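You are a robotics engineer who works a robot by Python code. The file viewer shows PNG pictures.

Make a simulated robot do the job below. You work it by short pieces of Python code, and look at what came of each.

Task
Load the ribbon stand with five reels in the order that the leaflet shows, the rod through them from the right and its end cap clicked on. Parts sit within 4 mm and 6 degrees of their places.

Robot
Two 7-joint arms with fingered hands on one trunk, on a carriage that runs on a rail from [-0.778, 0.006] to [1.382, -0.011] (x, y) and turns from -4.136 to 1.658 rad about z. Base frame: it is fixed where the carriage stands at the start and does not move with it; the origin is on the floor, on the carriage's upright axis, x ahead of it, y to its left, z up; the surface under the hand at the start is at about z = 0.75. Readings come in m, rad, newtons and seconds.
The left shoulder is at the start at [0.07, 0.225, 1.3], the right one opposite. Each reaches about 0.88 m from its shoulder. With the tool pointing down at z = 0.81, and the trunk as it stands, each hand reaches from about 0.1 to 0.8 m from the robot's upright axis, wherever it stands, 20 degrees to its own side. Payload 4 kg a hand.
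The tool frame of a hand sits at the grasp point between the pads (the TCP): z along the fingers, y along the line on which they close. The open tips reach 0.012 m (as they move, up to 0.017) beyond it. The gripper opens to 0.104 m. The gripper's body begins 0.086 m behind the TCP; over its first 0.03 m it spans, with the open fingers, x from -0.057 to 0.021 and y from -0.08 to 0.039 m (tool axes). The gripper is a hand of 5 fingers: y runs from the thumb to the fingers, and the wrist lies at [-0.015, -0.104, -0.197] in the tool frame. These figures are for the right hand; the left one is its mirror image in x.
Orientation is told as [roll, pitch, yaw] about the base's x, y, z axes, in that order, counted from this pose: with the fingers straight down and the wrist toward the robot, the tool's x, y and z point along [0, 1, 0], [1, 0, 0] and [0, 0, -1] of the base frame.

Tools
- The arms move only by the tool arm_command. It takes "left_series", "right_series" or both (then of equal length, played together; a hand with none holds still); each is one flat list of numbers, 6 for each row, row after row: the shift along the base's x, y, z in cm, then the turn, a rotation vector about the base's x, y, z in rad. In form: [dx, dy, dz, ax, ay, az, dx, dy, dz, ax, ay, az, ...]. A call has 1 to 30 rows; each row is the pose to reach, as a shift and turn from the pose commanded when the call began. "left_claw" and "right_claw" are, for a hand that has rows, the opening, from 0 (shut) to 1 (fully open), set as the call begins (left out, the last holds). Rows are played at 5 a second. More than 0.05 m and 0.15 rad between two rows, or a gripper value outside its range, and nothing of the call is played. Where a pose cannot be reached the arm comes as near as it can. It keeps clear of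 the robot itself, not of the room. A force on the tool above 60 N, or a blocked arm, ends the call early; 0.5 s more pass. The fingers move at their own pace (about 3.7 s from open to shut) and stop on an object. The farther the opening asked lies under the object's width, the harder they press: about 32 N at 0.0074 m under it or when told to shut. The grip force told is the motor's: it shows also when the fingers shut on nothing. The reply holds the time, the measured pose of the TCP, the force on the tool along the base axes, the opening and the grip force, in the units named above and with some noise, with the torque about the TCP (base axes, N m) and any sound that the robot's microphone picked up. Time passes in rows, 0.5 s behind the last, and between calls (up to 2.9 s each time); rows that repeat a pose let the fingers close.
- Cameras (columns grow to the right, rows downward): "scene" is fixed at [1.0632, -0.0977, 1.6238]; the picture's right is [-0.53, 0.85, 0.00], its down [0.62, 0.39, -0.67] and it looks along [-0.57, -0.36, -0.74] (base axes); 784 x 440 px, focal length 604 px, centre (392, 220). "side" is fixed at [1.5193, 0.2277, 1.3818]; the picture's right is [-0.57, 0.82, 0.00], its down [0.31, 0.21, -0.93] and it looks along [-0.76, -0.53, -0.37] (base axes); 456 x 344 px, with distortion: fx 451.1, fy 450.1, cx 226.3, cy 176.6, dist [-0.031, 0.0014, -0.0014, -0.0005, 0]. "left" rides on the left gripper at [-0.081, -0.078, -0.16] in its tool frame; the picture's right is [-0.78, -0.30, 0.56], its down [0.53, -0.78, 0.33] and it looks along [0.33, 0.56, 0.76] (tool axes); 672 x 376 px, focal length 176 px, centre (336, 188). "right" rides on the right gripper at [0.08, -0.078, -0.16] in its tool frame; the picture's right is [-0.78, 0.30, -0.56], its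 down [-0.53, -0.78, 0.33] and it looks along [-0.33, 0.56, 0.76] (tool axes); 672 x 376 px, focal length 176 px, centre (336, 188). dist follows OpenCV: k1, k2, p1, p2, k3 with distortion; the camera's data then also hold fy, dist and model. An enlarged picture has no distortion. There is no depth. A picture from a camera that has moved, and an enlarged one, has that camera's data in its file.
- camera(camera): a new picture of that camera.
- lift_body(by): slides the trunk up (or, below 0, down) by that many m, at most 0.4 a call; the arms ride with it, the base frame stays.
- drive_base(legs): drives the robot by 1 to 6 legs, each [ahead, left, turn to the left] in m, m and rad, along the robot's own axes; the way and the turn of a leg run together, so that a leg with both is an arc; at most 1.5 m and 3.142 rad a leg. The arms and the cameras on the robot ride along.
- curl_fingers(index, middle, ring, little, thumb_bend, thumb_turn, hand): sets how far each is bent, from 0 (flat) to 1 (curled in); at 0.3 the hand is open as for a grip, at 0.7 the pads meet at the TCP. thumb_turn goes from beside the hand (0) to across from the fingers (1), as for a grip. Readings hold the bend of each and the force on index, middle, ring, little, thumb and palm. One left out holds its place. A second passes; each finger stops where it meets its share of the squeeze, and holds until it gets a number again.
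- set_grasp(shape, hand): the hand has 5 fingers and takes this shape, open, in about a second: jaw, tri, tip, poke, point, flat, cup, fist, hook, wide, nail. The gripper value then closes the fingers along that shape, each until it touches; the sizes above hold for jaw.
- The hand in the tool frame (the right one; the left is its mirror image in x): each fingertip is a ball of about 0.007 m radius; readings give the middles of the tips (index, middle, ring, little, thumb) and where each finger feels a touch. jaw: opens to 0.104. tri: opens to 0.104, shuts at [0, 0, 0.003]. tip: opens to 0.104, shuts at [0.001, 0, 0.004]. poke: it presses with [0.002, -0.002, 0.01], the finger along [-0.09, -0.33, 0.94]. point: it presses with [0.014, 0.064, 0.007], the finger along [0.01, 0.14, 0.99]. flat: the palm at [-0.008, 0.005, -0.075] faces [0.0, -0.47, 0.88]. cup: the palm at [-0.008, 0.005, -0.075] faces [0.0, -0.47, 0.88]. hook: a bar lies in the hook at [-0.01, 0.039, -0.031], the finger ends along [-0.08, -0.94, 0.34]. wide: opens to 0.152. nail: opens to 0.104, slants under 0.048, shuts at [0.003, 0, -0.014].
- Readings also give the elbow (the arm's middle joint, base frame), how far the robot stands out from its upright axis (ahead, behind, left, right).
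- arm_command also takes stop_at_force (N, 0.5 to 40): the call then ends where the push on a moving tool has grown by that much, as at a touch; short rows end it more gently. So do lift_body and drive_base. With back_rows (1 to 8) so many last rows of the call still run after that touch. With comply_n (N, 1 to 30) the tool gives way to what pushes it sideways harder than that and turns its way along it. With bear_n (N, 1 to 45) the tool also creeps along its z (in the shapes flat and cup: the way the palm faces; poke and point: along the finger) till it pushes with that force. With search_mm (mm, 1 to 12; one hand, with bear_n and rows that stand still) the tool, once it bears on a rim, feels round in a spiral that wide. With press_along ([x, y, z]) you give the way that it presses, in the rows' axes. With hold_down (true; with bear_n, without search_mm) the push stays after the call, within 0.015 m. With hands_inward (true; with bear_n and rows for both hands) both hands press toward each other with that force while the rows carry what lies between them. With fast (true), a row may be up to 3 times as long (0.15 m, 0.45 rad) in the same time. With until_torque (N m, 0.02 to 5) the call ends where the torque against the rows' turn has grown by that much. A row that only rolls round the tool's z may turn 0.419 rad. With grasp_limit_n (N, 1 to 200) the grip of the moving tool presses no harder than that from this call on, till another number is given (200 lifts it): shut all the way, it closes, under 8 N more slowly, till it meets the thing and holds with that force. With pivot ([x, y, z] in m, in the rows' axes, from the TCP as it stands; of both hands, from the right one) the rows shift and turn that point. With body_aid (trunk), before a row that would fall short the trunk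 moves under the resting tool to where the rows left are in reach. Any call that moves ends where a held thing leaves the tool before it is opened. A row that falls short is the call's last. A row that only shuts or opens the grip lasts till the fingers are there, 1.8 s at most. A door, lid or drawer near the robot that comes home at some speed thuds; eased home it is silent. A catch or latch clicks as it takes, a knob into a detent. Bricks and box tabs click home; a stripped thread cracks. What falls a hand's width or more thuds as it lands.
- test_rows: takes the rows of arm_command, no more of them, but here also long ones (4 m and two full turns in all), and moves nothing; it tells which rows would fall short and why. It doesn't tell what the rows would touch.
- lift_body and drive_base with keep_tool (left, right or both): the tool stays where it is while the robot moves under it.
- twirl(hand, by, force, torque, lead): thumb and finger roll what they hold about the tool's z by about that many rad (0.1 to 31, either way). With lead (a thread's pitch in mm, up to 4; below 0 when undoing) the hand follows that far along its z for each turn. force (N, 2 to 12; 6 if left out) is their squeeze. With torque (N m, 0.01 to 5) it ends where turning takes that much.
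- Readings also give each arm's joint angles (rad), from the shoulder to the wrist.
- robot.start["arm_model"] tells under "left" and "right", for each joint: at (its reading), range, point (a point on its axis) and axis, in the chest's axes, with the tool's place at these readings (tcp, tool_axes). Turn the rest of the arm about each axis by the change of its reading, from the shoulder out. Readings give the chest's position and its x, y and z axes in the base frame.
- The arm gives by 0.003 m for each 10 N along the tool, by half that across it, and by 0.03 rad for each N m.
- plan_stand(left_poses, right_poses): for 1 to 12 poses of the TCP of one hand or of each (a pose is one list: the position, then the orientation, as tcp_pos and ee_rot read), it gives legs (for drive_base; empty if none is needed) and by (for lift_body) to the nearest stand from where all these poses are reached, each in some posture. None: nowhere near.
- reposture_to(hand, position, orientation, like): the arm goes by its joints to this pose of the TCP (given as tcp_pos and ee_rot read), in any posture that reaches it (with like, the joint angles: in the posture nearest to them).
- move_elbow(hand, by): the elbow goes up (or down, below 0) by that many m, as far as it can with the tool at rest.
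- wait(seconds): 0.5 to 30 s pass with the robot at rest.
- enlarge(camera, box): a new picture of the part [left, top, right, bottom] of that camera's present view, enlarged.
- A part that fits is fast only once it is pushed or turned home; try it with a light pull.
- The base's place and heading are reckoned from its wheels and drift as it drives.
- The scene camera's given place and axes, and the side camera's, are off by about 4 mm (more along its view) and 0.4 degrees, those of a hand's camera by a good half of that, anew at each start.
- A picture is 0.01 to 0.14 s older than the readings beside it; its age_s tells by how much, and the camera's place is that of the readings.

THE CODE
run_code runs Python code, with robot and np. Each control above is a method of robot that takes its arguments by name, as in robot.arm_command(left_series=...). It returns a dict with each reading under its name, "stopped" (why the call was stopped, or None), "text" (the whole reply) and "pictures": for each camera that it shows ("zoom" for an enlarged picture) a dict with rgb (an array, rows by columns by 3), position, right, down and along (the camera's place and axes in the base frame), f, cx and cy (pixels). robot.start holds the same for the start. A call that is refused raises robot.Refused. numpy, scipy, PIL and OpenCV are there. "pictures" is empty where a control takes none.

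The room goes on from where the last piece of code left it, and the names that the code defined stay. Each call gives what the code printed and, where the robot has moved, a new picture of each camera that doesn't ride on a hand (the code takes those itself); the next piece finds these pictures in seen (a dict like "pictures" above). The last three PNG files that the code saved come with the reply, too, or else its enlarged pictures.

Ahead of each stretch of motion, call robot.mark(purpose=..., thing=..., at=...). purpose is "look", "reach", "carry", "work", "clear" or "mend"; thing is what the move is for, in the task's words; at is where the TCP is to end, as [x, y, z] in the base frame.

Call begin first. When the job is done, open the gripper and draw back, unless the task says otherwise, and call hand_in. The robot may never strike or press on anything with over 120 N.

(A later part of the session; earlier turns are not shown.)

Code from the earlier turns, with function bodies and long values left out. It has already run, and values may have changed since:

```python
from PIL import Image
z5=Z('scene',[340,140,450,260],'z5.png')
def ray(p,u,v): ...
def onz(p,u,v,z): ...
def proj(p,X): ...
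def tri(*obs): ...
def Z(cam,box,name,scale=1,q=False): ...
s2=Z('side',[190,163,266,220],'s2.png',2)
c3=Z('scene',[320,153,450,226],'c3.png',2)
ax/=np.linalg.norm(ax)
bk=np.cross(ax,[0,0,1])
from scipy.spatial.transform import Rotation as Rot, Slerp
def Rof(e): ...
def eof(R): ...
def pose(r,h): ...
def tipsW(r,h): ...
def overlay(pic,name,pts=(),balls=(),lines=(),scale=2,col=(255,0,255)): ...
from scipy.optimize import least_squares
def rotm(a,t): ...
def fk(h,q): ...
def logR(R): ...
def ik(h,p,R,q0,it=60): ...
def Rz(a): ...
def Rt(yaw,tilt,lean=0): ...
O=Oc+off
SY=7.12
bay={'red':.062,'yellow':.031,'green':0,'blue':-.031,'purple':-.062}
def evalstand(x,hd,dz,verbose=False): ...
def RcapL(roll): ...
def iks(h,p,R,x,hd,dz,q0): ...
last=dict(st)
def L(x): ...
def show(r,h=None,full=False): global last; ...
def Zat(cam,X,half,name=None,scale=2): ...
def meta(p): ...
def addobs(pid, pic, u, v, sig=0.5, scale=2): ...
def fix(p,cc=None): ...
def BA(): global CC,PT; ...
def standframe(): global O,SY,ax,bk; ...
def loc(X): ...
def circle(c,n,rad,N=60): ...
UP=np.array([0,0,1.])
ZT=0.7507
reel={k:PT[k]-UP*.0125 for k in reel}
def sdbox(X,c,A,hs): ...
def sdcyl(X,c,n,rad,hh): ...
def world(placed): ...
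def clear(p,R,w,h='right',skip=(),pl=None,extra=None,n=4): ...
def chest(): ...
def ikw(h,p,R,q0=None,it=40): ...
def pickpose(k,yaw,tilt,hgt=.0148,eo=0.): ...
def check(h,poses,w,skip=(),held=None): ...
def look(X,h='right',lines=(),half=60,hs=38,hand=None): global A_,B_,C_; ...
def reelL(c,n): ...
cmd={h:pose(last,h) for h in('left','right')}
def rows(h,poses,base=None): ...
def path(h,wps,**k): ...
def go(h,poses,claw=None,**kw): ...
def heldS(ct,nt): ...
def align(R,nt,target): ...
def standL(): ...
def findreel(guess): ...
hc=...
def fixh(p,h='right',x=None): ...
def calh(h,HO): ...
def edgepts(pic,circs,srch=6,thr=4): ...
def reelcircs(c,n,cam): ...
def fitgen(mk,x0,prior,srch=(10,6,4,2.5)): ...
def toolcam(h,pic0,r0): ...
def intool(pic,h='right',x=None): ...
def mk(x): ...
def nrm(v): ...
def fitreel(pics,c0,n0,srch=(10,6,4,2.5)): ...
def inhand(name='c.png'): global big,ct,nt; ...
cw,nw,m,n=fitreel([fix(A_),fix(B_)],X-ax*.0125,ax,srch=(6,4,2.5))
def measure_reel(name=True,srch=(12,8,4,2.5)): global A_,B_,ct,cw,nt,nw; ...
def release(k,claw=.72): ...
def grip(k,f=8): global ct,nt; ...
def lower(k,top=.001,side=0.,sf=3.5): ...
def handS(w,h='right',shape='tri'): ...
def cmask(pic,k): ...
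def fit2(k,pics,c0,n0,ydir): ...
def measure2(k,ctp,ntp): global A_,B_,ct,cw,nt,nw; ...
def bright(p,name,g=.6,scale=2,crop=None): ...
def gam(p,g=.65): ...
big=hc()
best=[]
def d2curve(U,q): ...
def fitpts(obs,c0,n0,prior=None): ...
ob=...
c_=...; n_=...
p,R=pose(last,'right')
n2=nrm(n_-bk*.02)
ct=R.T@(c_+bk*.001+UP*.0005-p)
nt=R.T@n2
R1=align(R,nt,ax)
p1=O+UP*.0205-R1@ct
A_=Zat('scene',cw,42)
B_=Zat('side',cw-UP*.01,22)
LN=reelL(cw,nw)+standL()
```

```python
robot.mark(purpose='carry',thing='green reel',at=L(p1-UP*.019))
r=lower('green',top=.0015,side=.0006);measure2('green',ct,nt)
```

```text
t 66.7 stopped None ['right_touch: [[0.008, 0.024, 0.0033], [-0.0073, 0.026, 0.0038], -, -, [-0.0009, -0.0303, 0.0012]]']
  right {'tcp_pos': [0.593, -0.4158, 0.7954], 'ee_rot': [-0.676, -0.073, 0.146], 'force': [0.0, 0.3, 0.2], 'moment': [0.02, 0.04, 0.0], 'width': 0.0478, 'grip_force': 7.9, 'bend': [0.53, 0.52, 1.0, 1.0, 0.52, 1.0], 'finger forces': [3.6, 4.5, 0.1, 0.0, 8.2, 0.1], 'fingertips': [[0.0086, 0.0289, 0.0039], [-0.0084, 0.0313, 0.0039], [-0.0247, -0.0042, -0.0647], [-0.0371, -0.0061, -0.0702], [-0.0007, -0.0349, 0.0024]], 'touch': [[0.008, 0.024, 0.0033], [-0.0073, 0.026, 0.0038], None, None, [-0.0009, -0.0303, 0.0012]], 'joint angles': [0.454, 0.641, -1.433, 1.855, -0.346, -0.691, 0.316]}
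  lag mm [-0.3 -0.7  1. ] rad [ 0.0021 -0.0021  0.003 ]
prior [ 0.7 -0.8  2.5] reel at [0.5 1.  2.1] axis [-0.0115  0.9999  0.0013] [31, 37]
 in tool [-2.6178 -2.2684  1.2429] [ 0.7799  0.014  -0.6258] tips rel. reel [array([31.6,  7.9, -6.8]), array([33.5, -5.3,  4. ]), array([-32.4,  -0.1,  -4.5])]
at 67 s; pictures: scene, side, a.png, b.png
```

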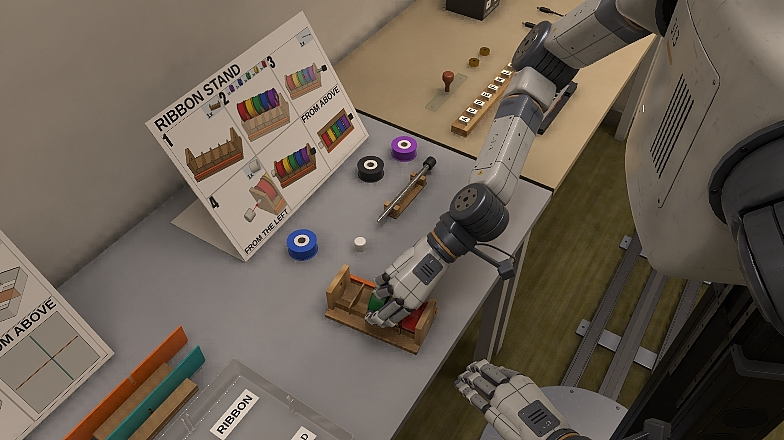

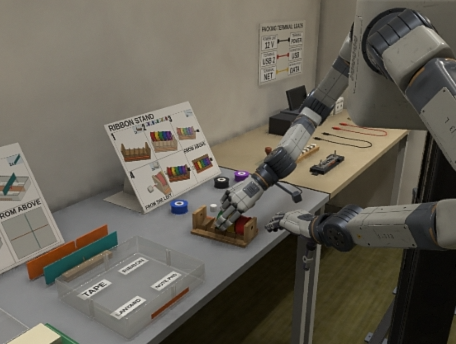

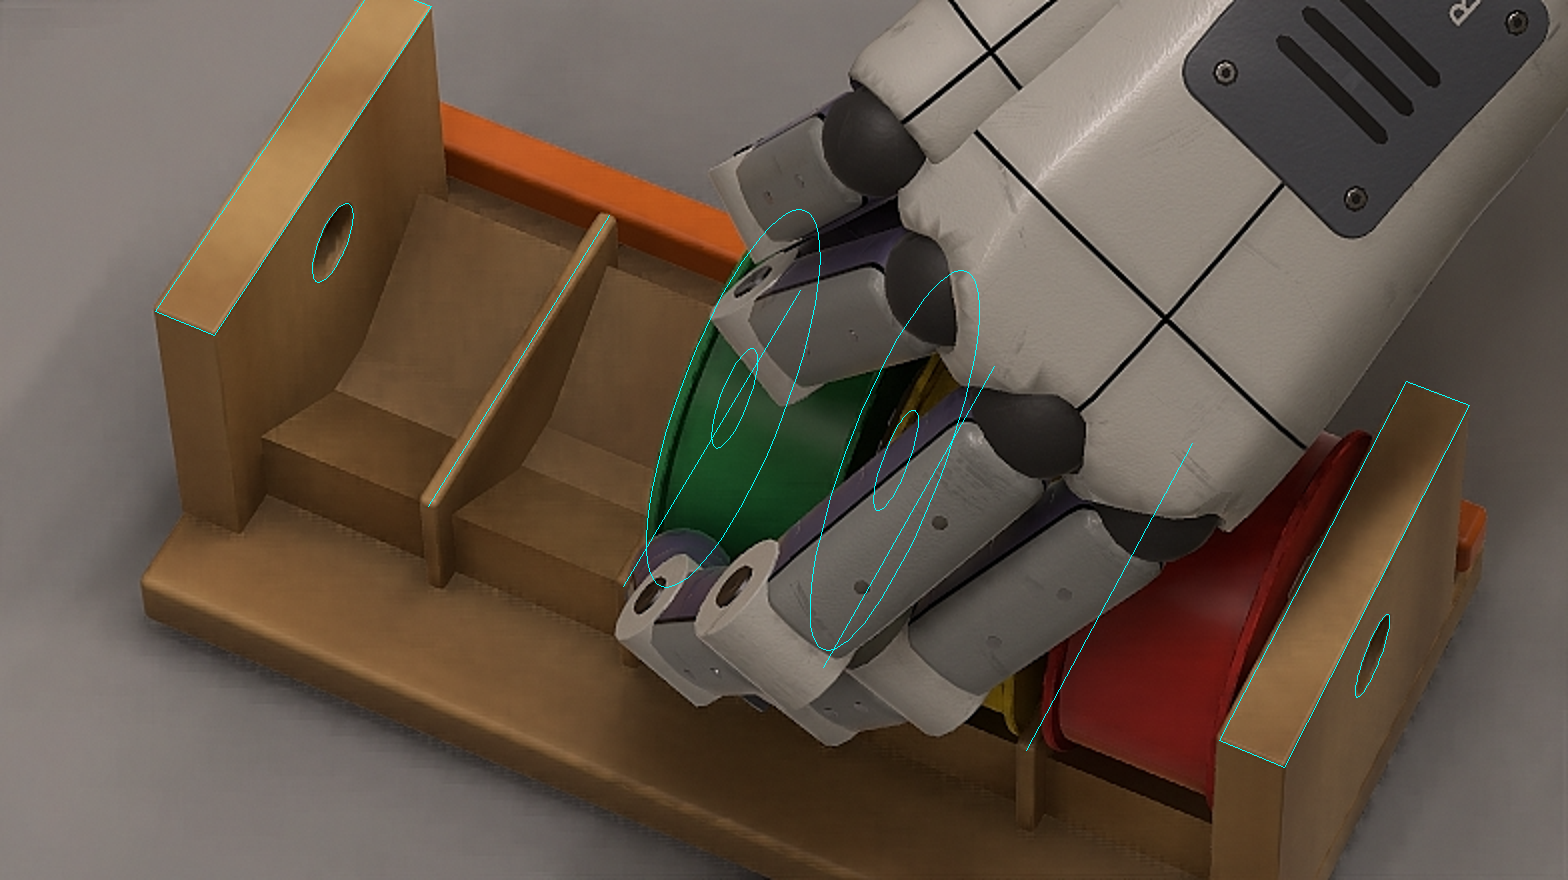

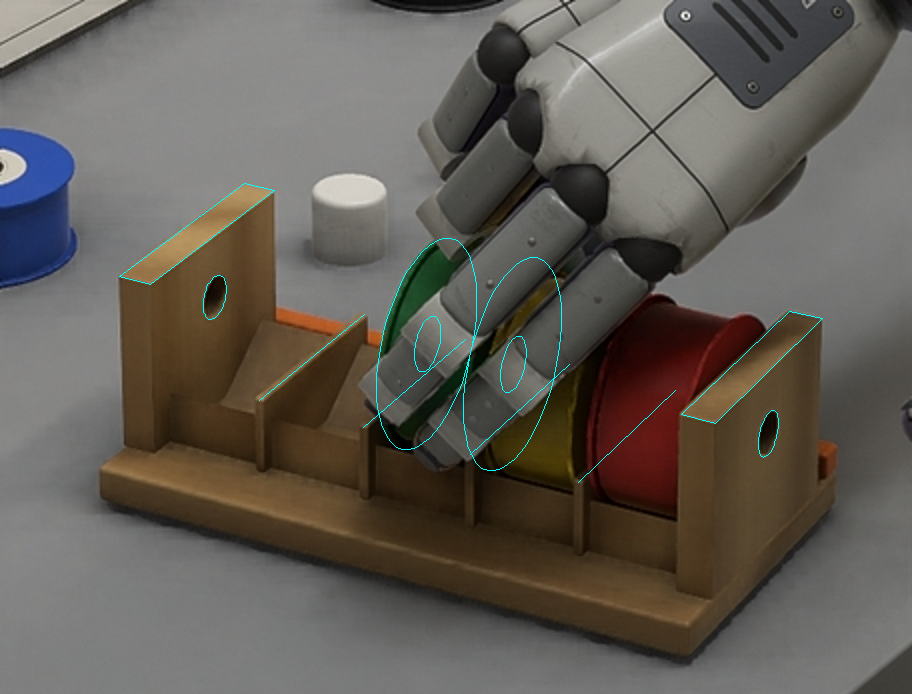

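```python
r=release('green')
pk,Rk=pickpose('blue',-104,-46,hgt=.0156,eo=-.0022)
p=cmd['right'][0]
PP=path('right',[(p+[-.008,-.025,.03],Rt(0,28,3)),(pk+[.005,.075,.095],Rt(-80,-28)),(pk+[0,.004,.038],Rk)])
PP=PP[:-1]+path('right',[(pk+UP*.02,Rk),(pk,Rk)],N=4,start=PP[-2])
ok,cl=check('right',PP,.045,skip=('blue','table'));print(clear(pk,Rk,.045,skip=('blue',)))
if ok and cl>8:
    robot.mark(purpose='reach',thing='blue reel',at=L(pk))
    r=go('right',PP)
    if not r['stopped']:
        grip('blue');look(pk,half=66,lines=reelL(reel['blue'],UP));big0=hc();overlay(intool(big0),'c.png',lines=reelL(ct,nt))
```

```text
t 69.2 stopped None []
  right {'tcp_pos': [0.5918, -0.4154, 0.8276], 'ee_rot': [-0.676, -0.073, 0.146], 'force': [0.1, -0.6, 0.2], 'moment': [-0.04, -0.01, -0.01], 'width': 0.0753, 'grip_force': 0.1, 'bend': [0.41, 0.41, 0.95, 0.96, 0.42, 0.99], 'finger forces': [0.0, 0.0, 0.0, 0.0, 0.0, 0.0], 'fingertips': [[0.0095, 0.0445, 0.004], [-0.0083, 0.0453, 0.0044], [-0.025, -0.0065, -0.0548], [-0.0362, -0.0077, -0.0627], [0.0001, -0.045, 0.0034]], 'joint angles': [0.499, 0.675, -1.435, 1.963, -0.26, -0.763, 0.264]}
  lag mm [-1.5 -0.3 -1.8] rad [ 0.0021 -0.0021  0.003 ]
23 rows; nearest [((15.9, 'leaflet', 4), 22), ((18.9, 'leaflet', 4), 21), ((22.8, 'green', 2), 0), ((25.9, 'leaflet', 4), 20)] q [ 0.12  0.26 -0.34  1.34 -0.06 -0.42  1.47]
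every row is in reach
[(0.9, 'table', 5), (15.9, 'leaflet', 4), (41.2, 'rod', 15), (48.3, 'cap', 15)]
t 74.3 stopped None ['right_touch: [-, [-0.0123, 0.0457, 0.0128], -, -, -]']
  right {'tcp_pos': [0.5419, -0.6287, 0.7674], 'ee_rot': [0.802, 0.0, -1.818], 'force': [0.7, -0.6, 0.2], 'moment': [-0.03, 0.02, 0.04], 'width': 0.0753, 'grip_force': 0.1, 'bend': [0.41, 0.41, 0.95, 0.96, 0.42, 0.99], 'finger forces': [0.1, 0.7, 0.1, 0.1, 0.0, 0.0], 'fingertips': [[0.0095, 0.0445, 0.004], [-0.0083, 0.0453, 0.0044], [-0.025, -0.0065, -0.0548], [-0.0362, -0.0077, -0.0627], [0.0001, -0.045, 0.0034]], 'touch': [None, [-0.0123, 0.0457, 0.0128], None, None, None], 'joint angles': [0.152, 0.332, -0.457, 1.339, -0.154, -0.433, 1.674]}
  lag mm [-0.9 -0.8 -1.1] rad [ 0.0002  0.0008 -0.0029]
tips [[-3.8, -48.1, 20.7], [-15.7, -45.9, 7.7], [11.4, 40.4, 14.4]]
t 76.0 stopped None ['right_touch: [[0.0072, 0.0277, 0.0034], [-0.0079, 0.028, 0.0036], -, -, [-0.0001, -0.0282, 0.0019]]']
  right {'tcp_pos': [0.5418, -0.6286, 0.7674], 'ee_rot': [0.802, 0.001, -1.818], 'force': [0.5, -0.4, 0.3], 'mean force': [-0.2, -0.17, 0.41], 'moment': [0.02, 0.01, -0.02], 'width': 0.0504, 'grip_force': 7.8, 'bend': [0.51, 0.5, 0.98, 0.99, 0.51, 1.0], 'finger forces': [3.7, 3.5, 0.0, 0.1, 7.1, 0.0], 'fingertips': [[0.009, 0.0325, 0.0034], [-0.0088, 0.0327, 0.0046], [-0.0236, -0.0069, -0.0595], [-0.0353, -0.0078, -0.066], [-0.0004, -0.0332, 0.0031]], 'touch': [[0.0072, 0.0277, 0.0034], [-0.0079, 0.028, 0.0036], None, None, [-0.0001, -0.0282, 0.0019]], 'joint angles': [0.152, 0.332, -0.457, 1.34, -0.154, -0.436, 1.674]}
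  lag mm [-1.  -0.7 -1.1] rad [ 0.0012  0.0006 -0.0029]
[-0.002  -0.0035  0.004 ] [ 0.7187 -0.001  -0.6953]
at 76 s; pictures: scene, side, a.png, b.png, c.png
```

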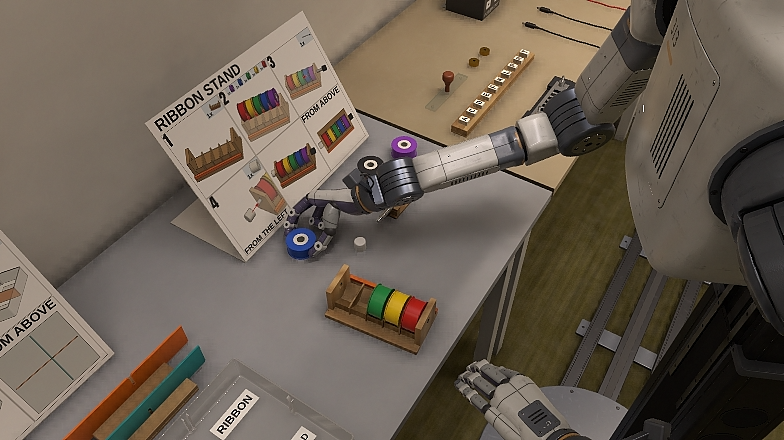

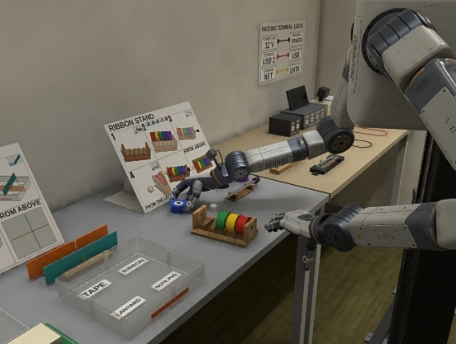

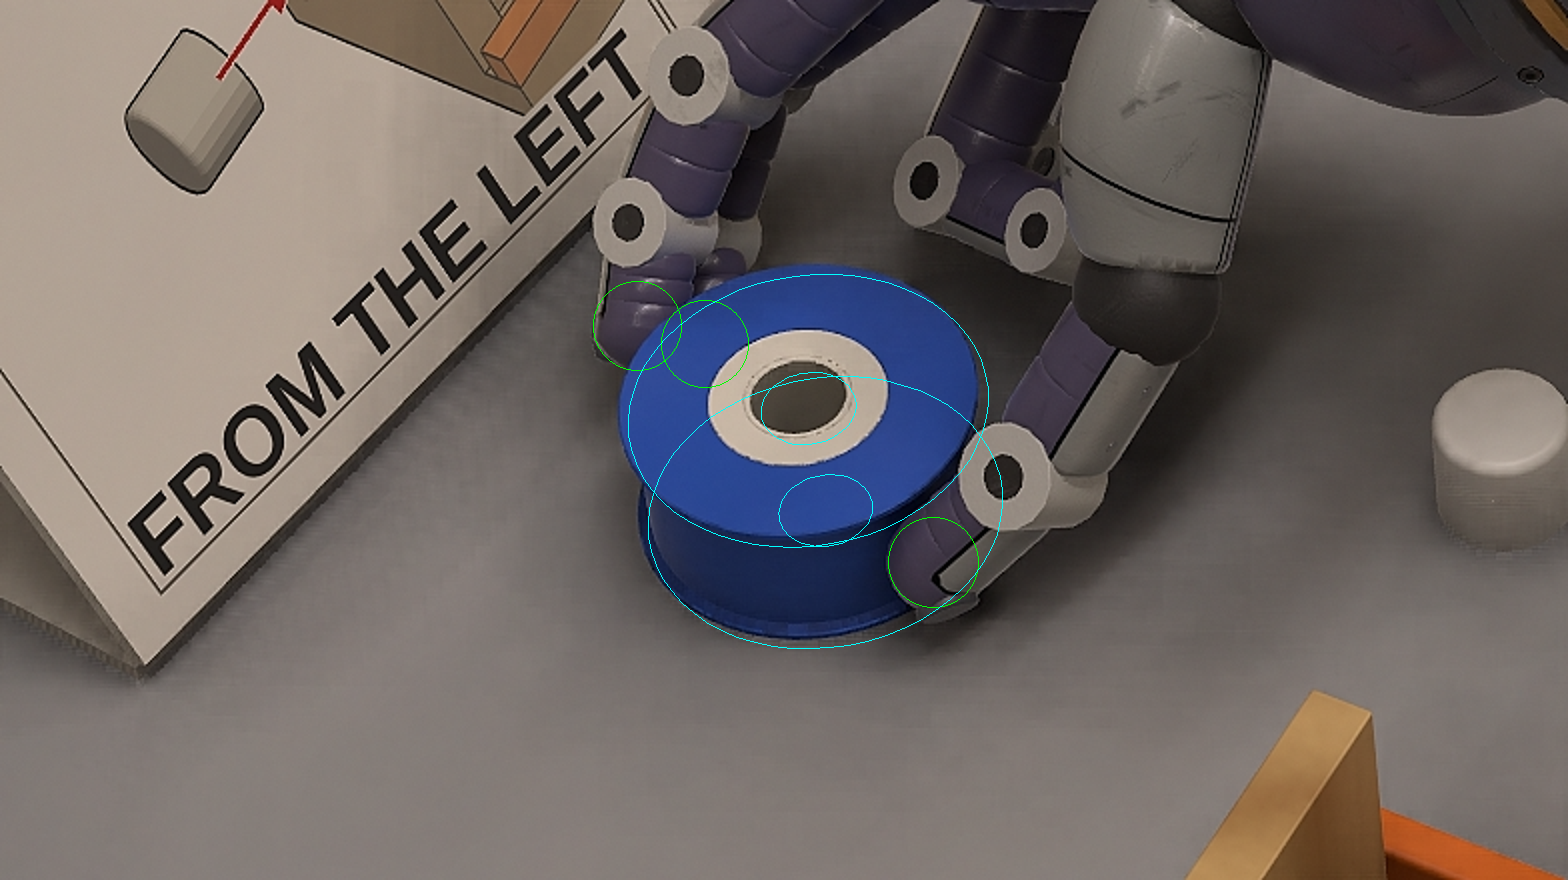

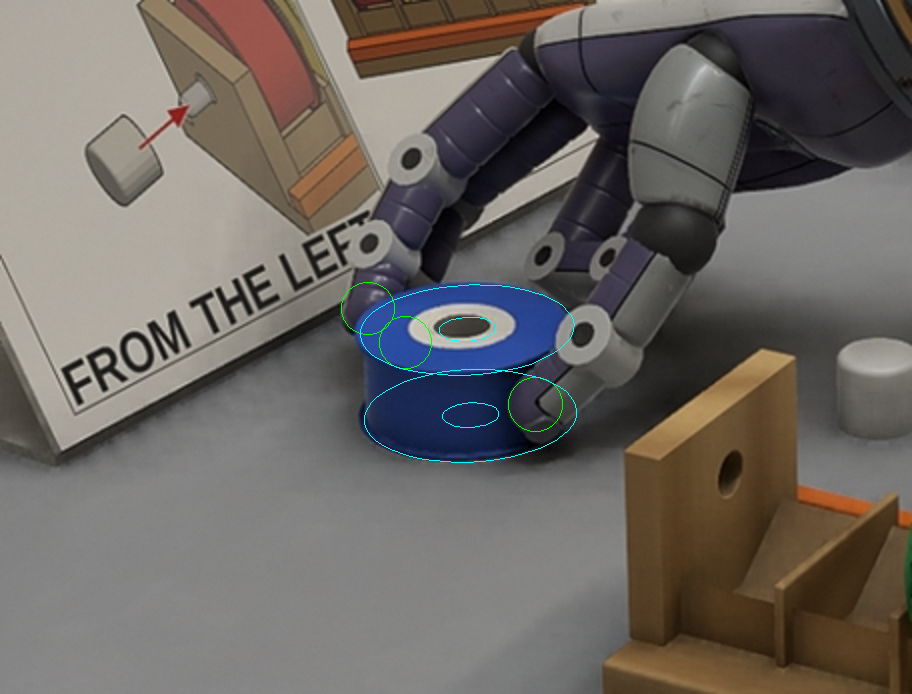

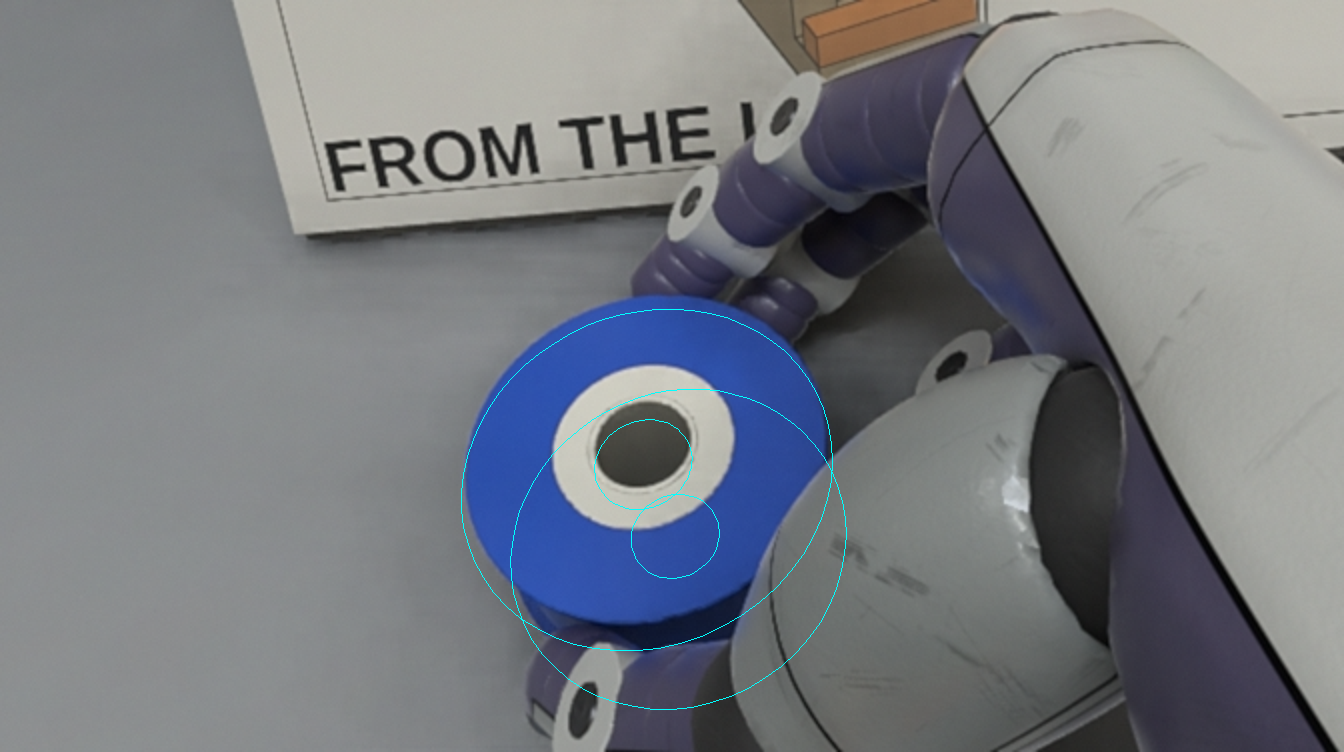

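```python
def fit_on_table(k):
    global ct,nt
    p,R=pose(last,'right');c_,n_,m,n=fitreel([fix(A_),fix(B_)],reel[k],UP,srch=(10,6,4,2.5));print(c_-reel[k],n_,m,n)
    c_[2]=reel[k][2];ct=R.T@(c_-p);nt=R.T@UP;print(ct,nt)
fit_on_table('blue');ctb=ct.copy();ntb=nt.copy()
nt=rotm([0,1,0],np.radians(1.2))@nt
Rp=rotm(-ax,np.radians(4))@align(Rt(SY,45),nt,ax);pl=O+ax*bay['blue']-Rp@ct
print(clear(pl,Rp,.033,skip=('blue',)))
p=cmd['right'][0]
PP=path('right',[(p+[.001,.004,.018],Rt(-103,-44)),(p+[.012,.06,.075],Rt(-65,-15)),(pl+[-.01,-.03,.065],Rt(-8,34)),(pl+UP*.035-ax*.0005,Rp),(pl+UP*.023,Rp)],step=.032)
ok,cl=check('right',PP,.033,skip=('blue','table'),held=heldS(ct,nt))
def hoverlook(k):
    global A_,B_,big
    measure2(k,ct,nt);A_=Zat('scene',cw,42);B_=Zat('side',cw-UP*.01,22);LN=reelL(cw,nw)+standL()
    overlay(gam(fix(A_)),'a.png',lines=LN);overlay(gam(fix(B_)),'b.png',lines=LN)
if ok and cl>2:
    robot.mark(purpose='carry',thing='blue reel',at=L(pl))
    r=go('right',PP);hoverlook('blue')
```

```text
[-0.0011 -0.003  -0.0004] [-0.0025  0.0006  1.    ] 0.24 [243, 249]
[-0.0022  0.0002  0.0037] [ 0.7187 -0.001  -0.6953]
[(0.3, 'green', 2), (0.9, 'div1', 2), (9.5, 'yellow', 0), (11.0, 'div0', 13)]
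21 rows; nearest [((5.5, 'green', 2), 20), ((6.3, 'green', 23), 19), ((8.4, 'green', 26), 18), ((13.0, 'wallR', 23), 13)] q [ 0.39  0.64 -1.31  1.87 -0.4  -0.71  0.23]
every row is in reach
t 80.6 stopped None ['right_touch: [[0.0077, 0.0275, 0.0029], [-0.0077, 0.0264, 0.003], -, -, [-0.0012, -0.0284, 0.002]]']
  right {'tcp_pos': [0.5908, -0.4458, 0.8174], 'ee_rot': [-0.791, -0.068, 0.118], 'force': [-0.2, 0.1, -0.7], 'moment': [0.02, 0.01, 0.03], 'width': 0.0501, 'grip_force': 7.9, 'bend': [0.51, 0.51, 1.0, 1.0, 0.51, 1.0], 'finger forces': [4.0, 3.5, 0.0, 0.1, 7.4, 0.0], 'fingertips': [[0.009, 0.0325, 0.0034], [-0.0086, 0.0317, 0.0044], [-0.0245, -0.0037, -0.0649], [-0.0363, -0.0053, -0.0711], [-0.0004, -0.0332, 0.0031]], 'touch': [[0.0077, 0.0275, 0.0029], [-0.0077, 0.0264, 0.003], None, None, [-0.0012, -0.0284, 0.002]], 'joint angles': [0.552, 0.66, -1.513, 1.871, -0.449, -0.77, 0.415]}
  lag mm [-2.9  0.8 -0.4] rad [-0.0015  0.0016 -0.0016]
prior [ -3.2 -29.9  22.6] reel at [ -3.3 -30.6  22.2] axis [0.0127 0.9999 0.0103] [70, 56]
 in tool [-2.5069 -0.3075  4.5322] [ 0.6962  0.0109 -0.7177] tips rel. reel [array([33.3,  8.8, -5.1]), array([31.6, -4.3,  6.6]), array([-32.8,   2.6,  -2.7])]
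at 81 s; pictures: scene, side, a.png, b.png
```

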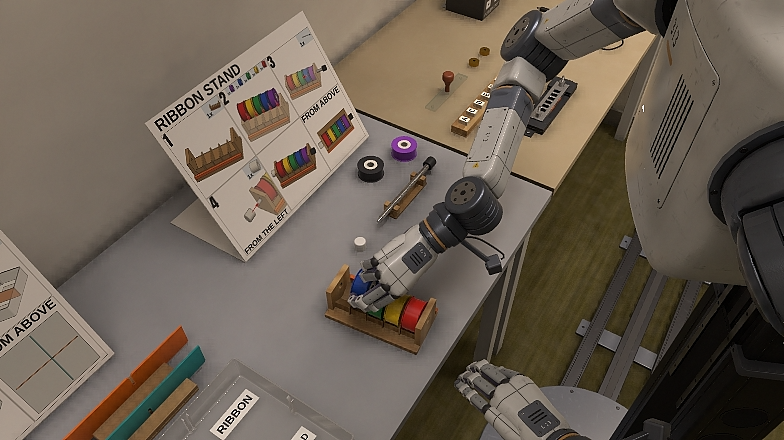

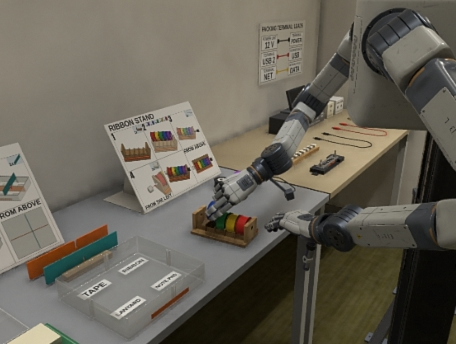

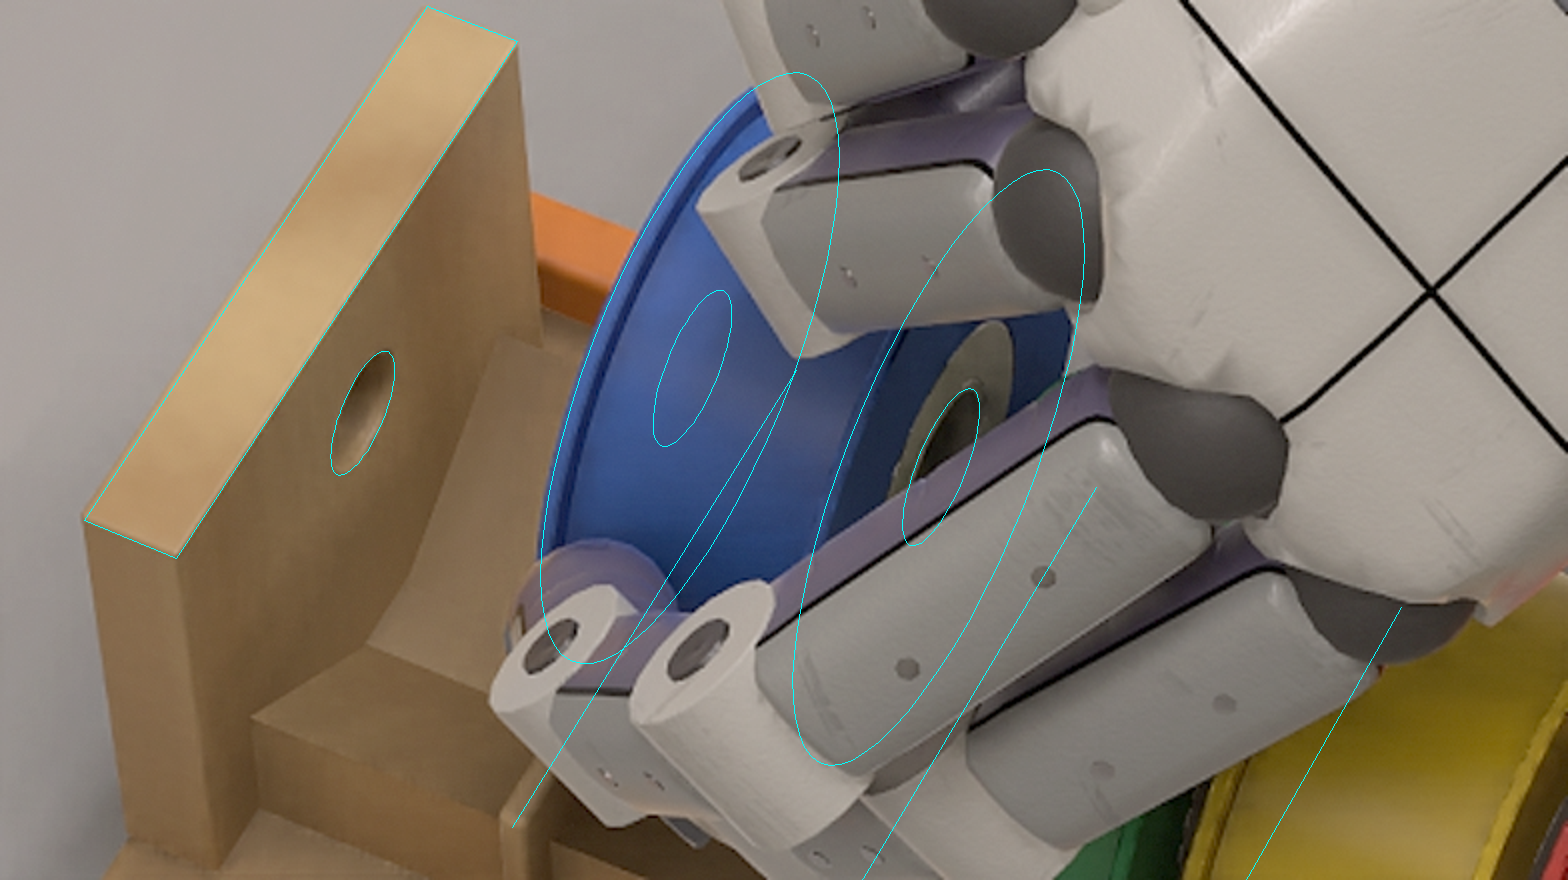

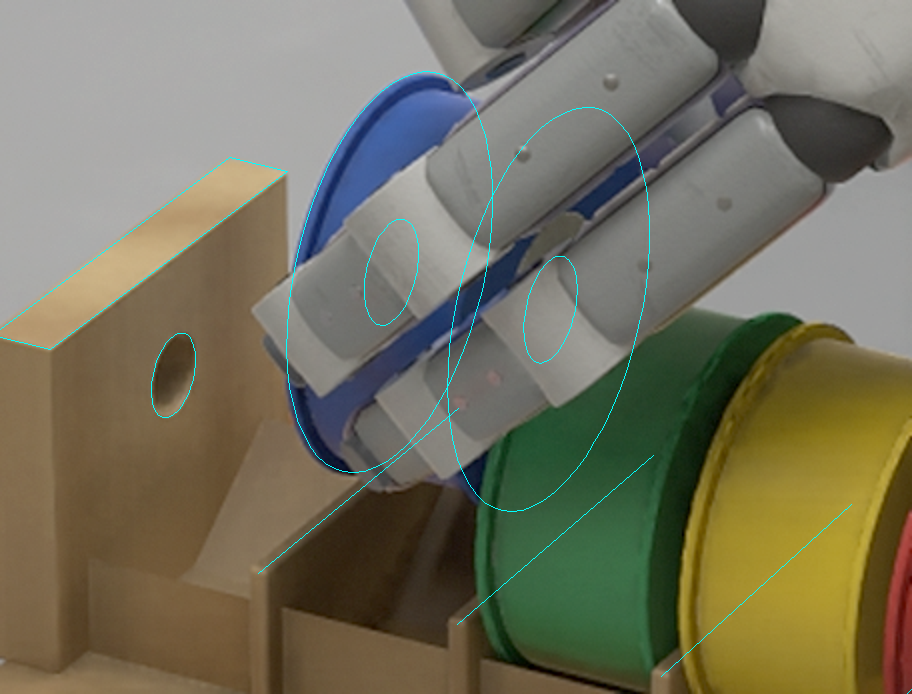

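```python
def lower(k,top=.001,side=0.,sf=3.5):
    p0,Rc=cmd['right'];pm,Rm=pose(last,'right');lag=(pm-p0)*[1,1,0]
    R1=align(Rc,nt,ax);p1=O+ax*bay[k]+bk*side+UP*top-R1@ct-.25*lag;dz=p0[2]-p1[2]
    return go('right',[(p1+UP*dz*(1-s),R1) for s in (.02,.1,.28,.48,.68,.86,1)],stop_at_force=sf)
r=lower('blue',top=.001,side=.0008);hoverlook('blue')
```

```text
t 82.4 stopped None ['right_touch: [[0.0078, 0.0271, 0.0033], [-0.0076, 0.0266, 0.0045], -, -, [-0.0005, -0.0279, 0.0015]]']
  right {'tcp_pos': [0.5938, -0.447, 0.796], 'ee_rot': [-0.803, -0.073, 0.132], 'force': [0.0, -0.6, 0.4], 'moment': [0.01, 0.0, 0.01], 'width': 0.05, 'grip_force': 8.0, 'bend': [0.51, 0.51, 1.0, 1.0, 0.51, 1.0], 'finger forces': [4.1, 3.8, 0.1, 0.0, 7.4, 0.0], 'fingertips': [[0.009, 0.0325, 0.0034], [-0.0086, 0.0317, 0.0044], [-0.0245, -0.0037, -0.0649], [-0.0363, -0.0053, -0.0711], [-0.0004, -0.0332, 0.0031]], 'touch': [[0.0078, 0.0271, 0.0033], [-0.0076, 0.0266, 0.0045], None, None, [-0.0005, -0.0279, 0.0015]], 'joint angles': [0.511, 0.634, -1.497, 1.791, -0.531, -0.71, 0.456]}
  lag mm [-1.7 -1.2 -0.1] rad [-0.0012 -0.0034  0.0005]
prior [ -0.3 -32.2   0.9] reel at [ -0.4 -31.9   0.5] axis [-0.0055  1.      0.0056] [61, 48]
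 in tool [-2.0131 -0.3707  4.5438] [ 0.6908  0.0064 -0.723 ] tips rel. reel [array([33.2,  8.9, -4.7]), array([31.7, -4.1,  7.2]), array([-32.8,   1.8,  -2.6])]
at 82 s; pictures: scene, side, a.png, b.png
```

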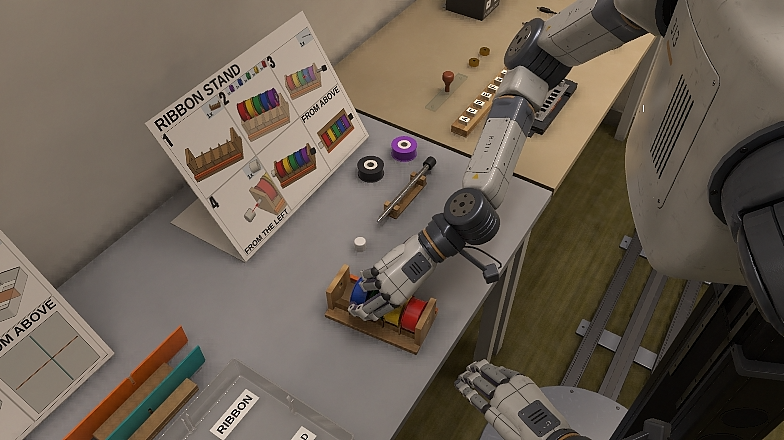

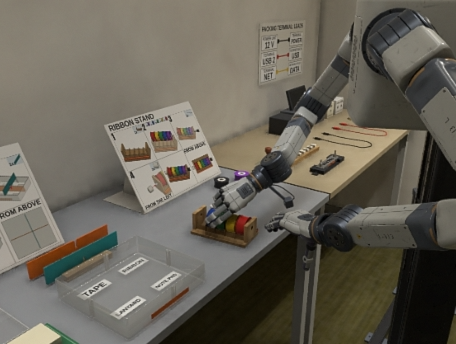

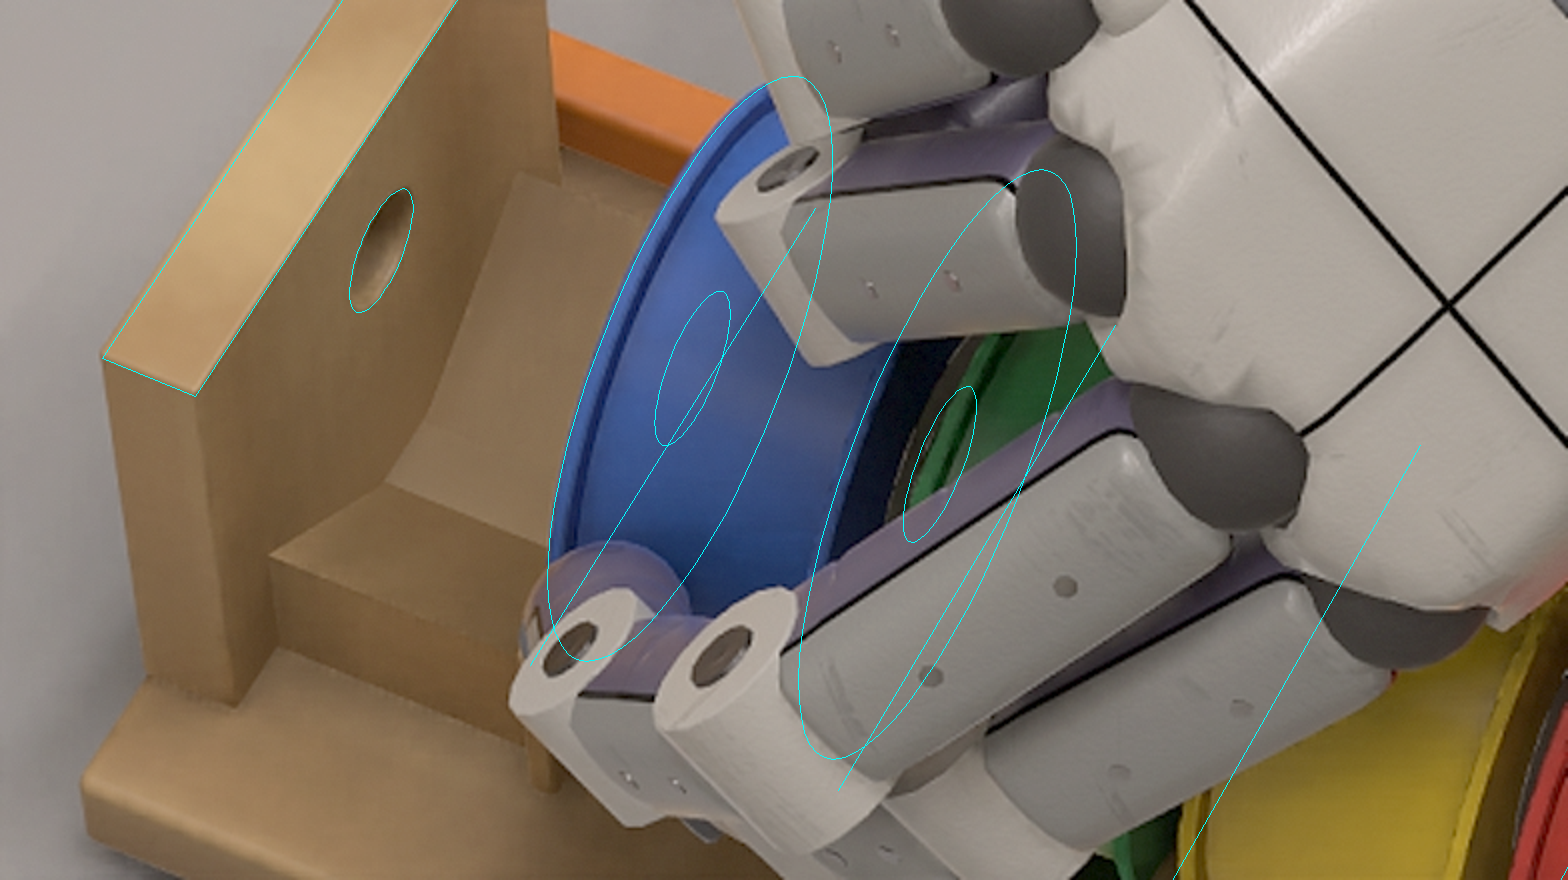

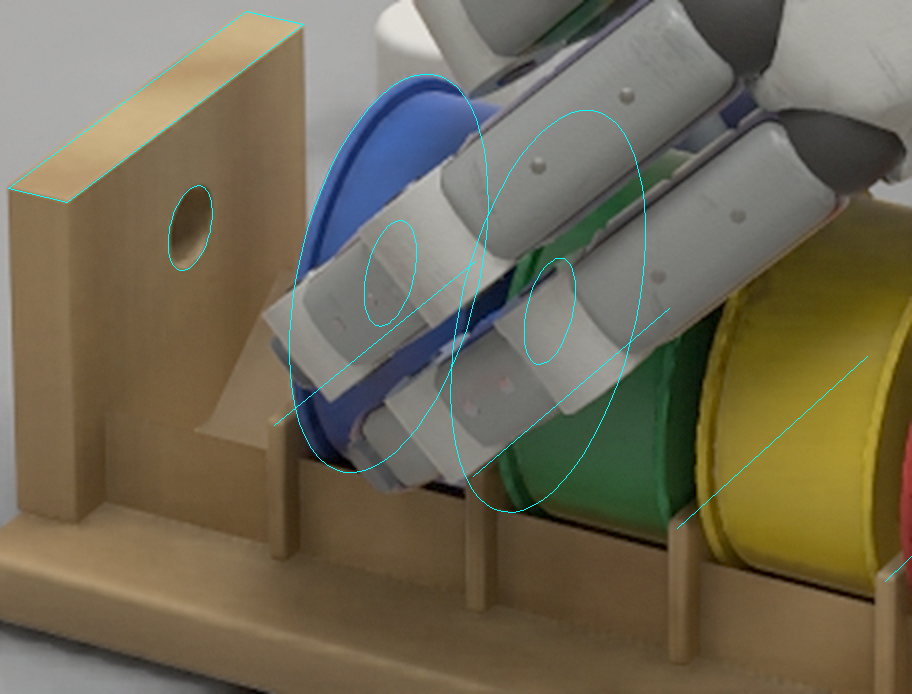

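```python
e1=Zat('scene',np.array([.12,-.58,.78]),110,'a.png');e2=Zat('side',np.array([.12,-.58,.78]),50,'b.png')
```

```text
at 82 s; pictures: a.png, b.png
```

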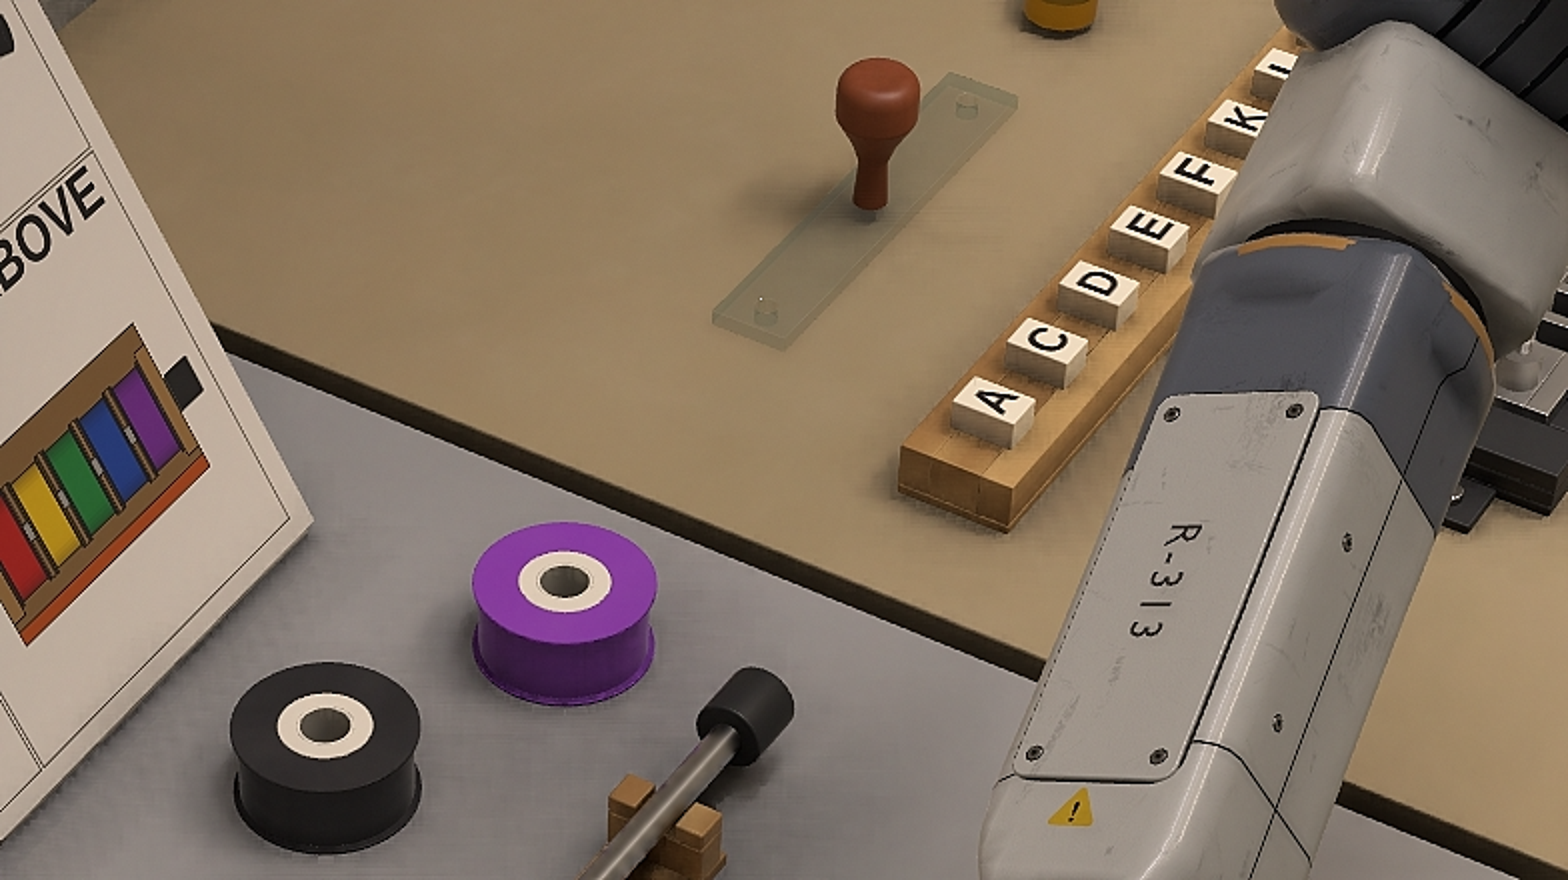

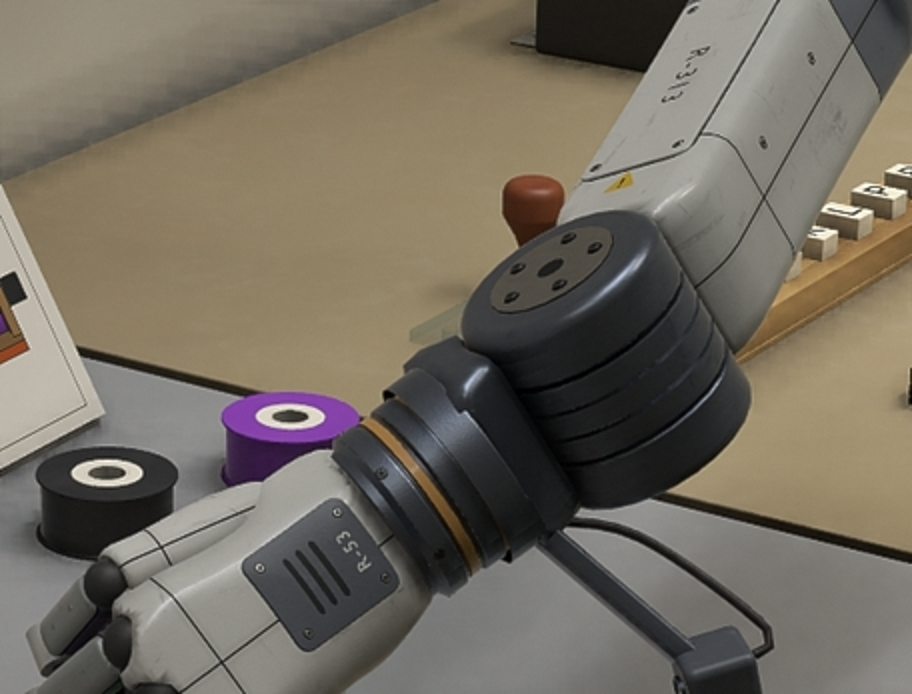

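```python
stamp=tri((fix(e1),878/2,80/2),(fix(e2),533/2,185/2))[0];print('stamp top',stamp,'rack',onz(fix(e1),898/2,494/2,ZT),onz(fix(e1),1008/2,533/2,ZT))
print('purple',onz(fix(e1),565/2,581/2,ZT+.025),PT['purple'])
def cylL(pic,a,b,rad):
    n=nrm(b-a);s=nrm(np.cross(n,(a+b)/2-pic['position']))*rad
    return [circle(a,n,rad),circle(b,n,rad),np.array([a+s,b+s]),np.array([a-s,b-s])]
q3=fix(c3);q2=fix(s2)
for n,u,v in [('tip',(703,820),(415,430)),('headc',(1287,160),(772,222)),('shoulder',(743,778),(445,412)),('post1 near top',(1243,302),(742,266)),('post1 far top',(1130,250),(677,248)),('post2 near top',(927,660),(550,378)),('post2 far top',(810,606),(481,358))]:
    print(n,tri((q3,u[0]/2,u[1]/2),(q2,v[0]/2,v[1]/2)))
H0=np.array([.240,-.5335,.7717]);T0=np.array([.4245,-.5345,.7717]);RD=dict(r=.005,rh=.012,lh=.02,rt=.004,lt=.013)
def rodL(pic,H,T):
    n=nrm(T-H);return cylL(pic,H,T-n*RD['lt'],RD['r'])+cylL(pic,H-n*RD['lh'],H,RD['rh'])+cylL(pic,T-n*RD['lt'],T,RD['rt'])
capT=tri((fix(z5),264,371),(q2,280/2,514/2));print('cap top',capT)
overlay(gam(q3),'a.png',lines=rodL(q3,H0,T0));overlay(gam(q2),'b.png',lines=rodL(q2,H0,T0)+cylL(q2,capT[0],np.r_[capT[0][:2],ZT],.01))
```

```text
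stamp top [-0.0345 -0.6354  0.8034] rack [ 0.0926 -0.5545  0.7507] [ 0.0909 -0.516   0.7507]
purple [ 0.2105 -0.6071  0.7757] [ 0.2108 -0.6071  0.7757]
tip (array([ 0.4249, -0.5342,  0.7721]), [2.6900699159937753e-05, 2.6900699159864562e-05])
headc (array([ 0.2409, -0.5333,  0.7715]), [1.6710105196841378e-05, 1.671010519657733e-05])
shoulder (array([ 0.4152, -0.5319,  0.7744]), [0.0007382882561287732, 0.000738288256128842])
post1 near top (array([ 0.2767, -0.5215,  0.7725]), [0.00017316027351335127, 0.00017316027351321474])
post1 far top (array([ 0.2759, -0.5444,  0.7724]), [0.00015426029508858354, 0.00015426029508858337])
post2 near top (array([ 0.377 , -0.5221,  0.7732]), [3.918602131300565e-05, 3.9186021312951655e-05])
post2 far top (array([ 0.3775, -0.5446,  0.7737]), [0.00025665690876743047, 0.00025665690876712293])
cap top (array([ 0.4833, -0.5367,  0.7689]), [5.789953904147523e-05, 5.7899539041416845e-05])
at 82 s; pictures: a.png, b.png
```

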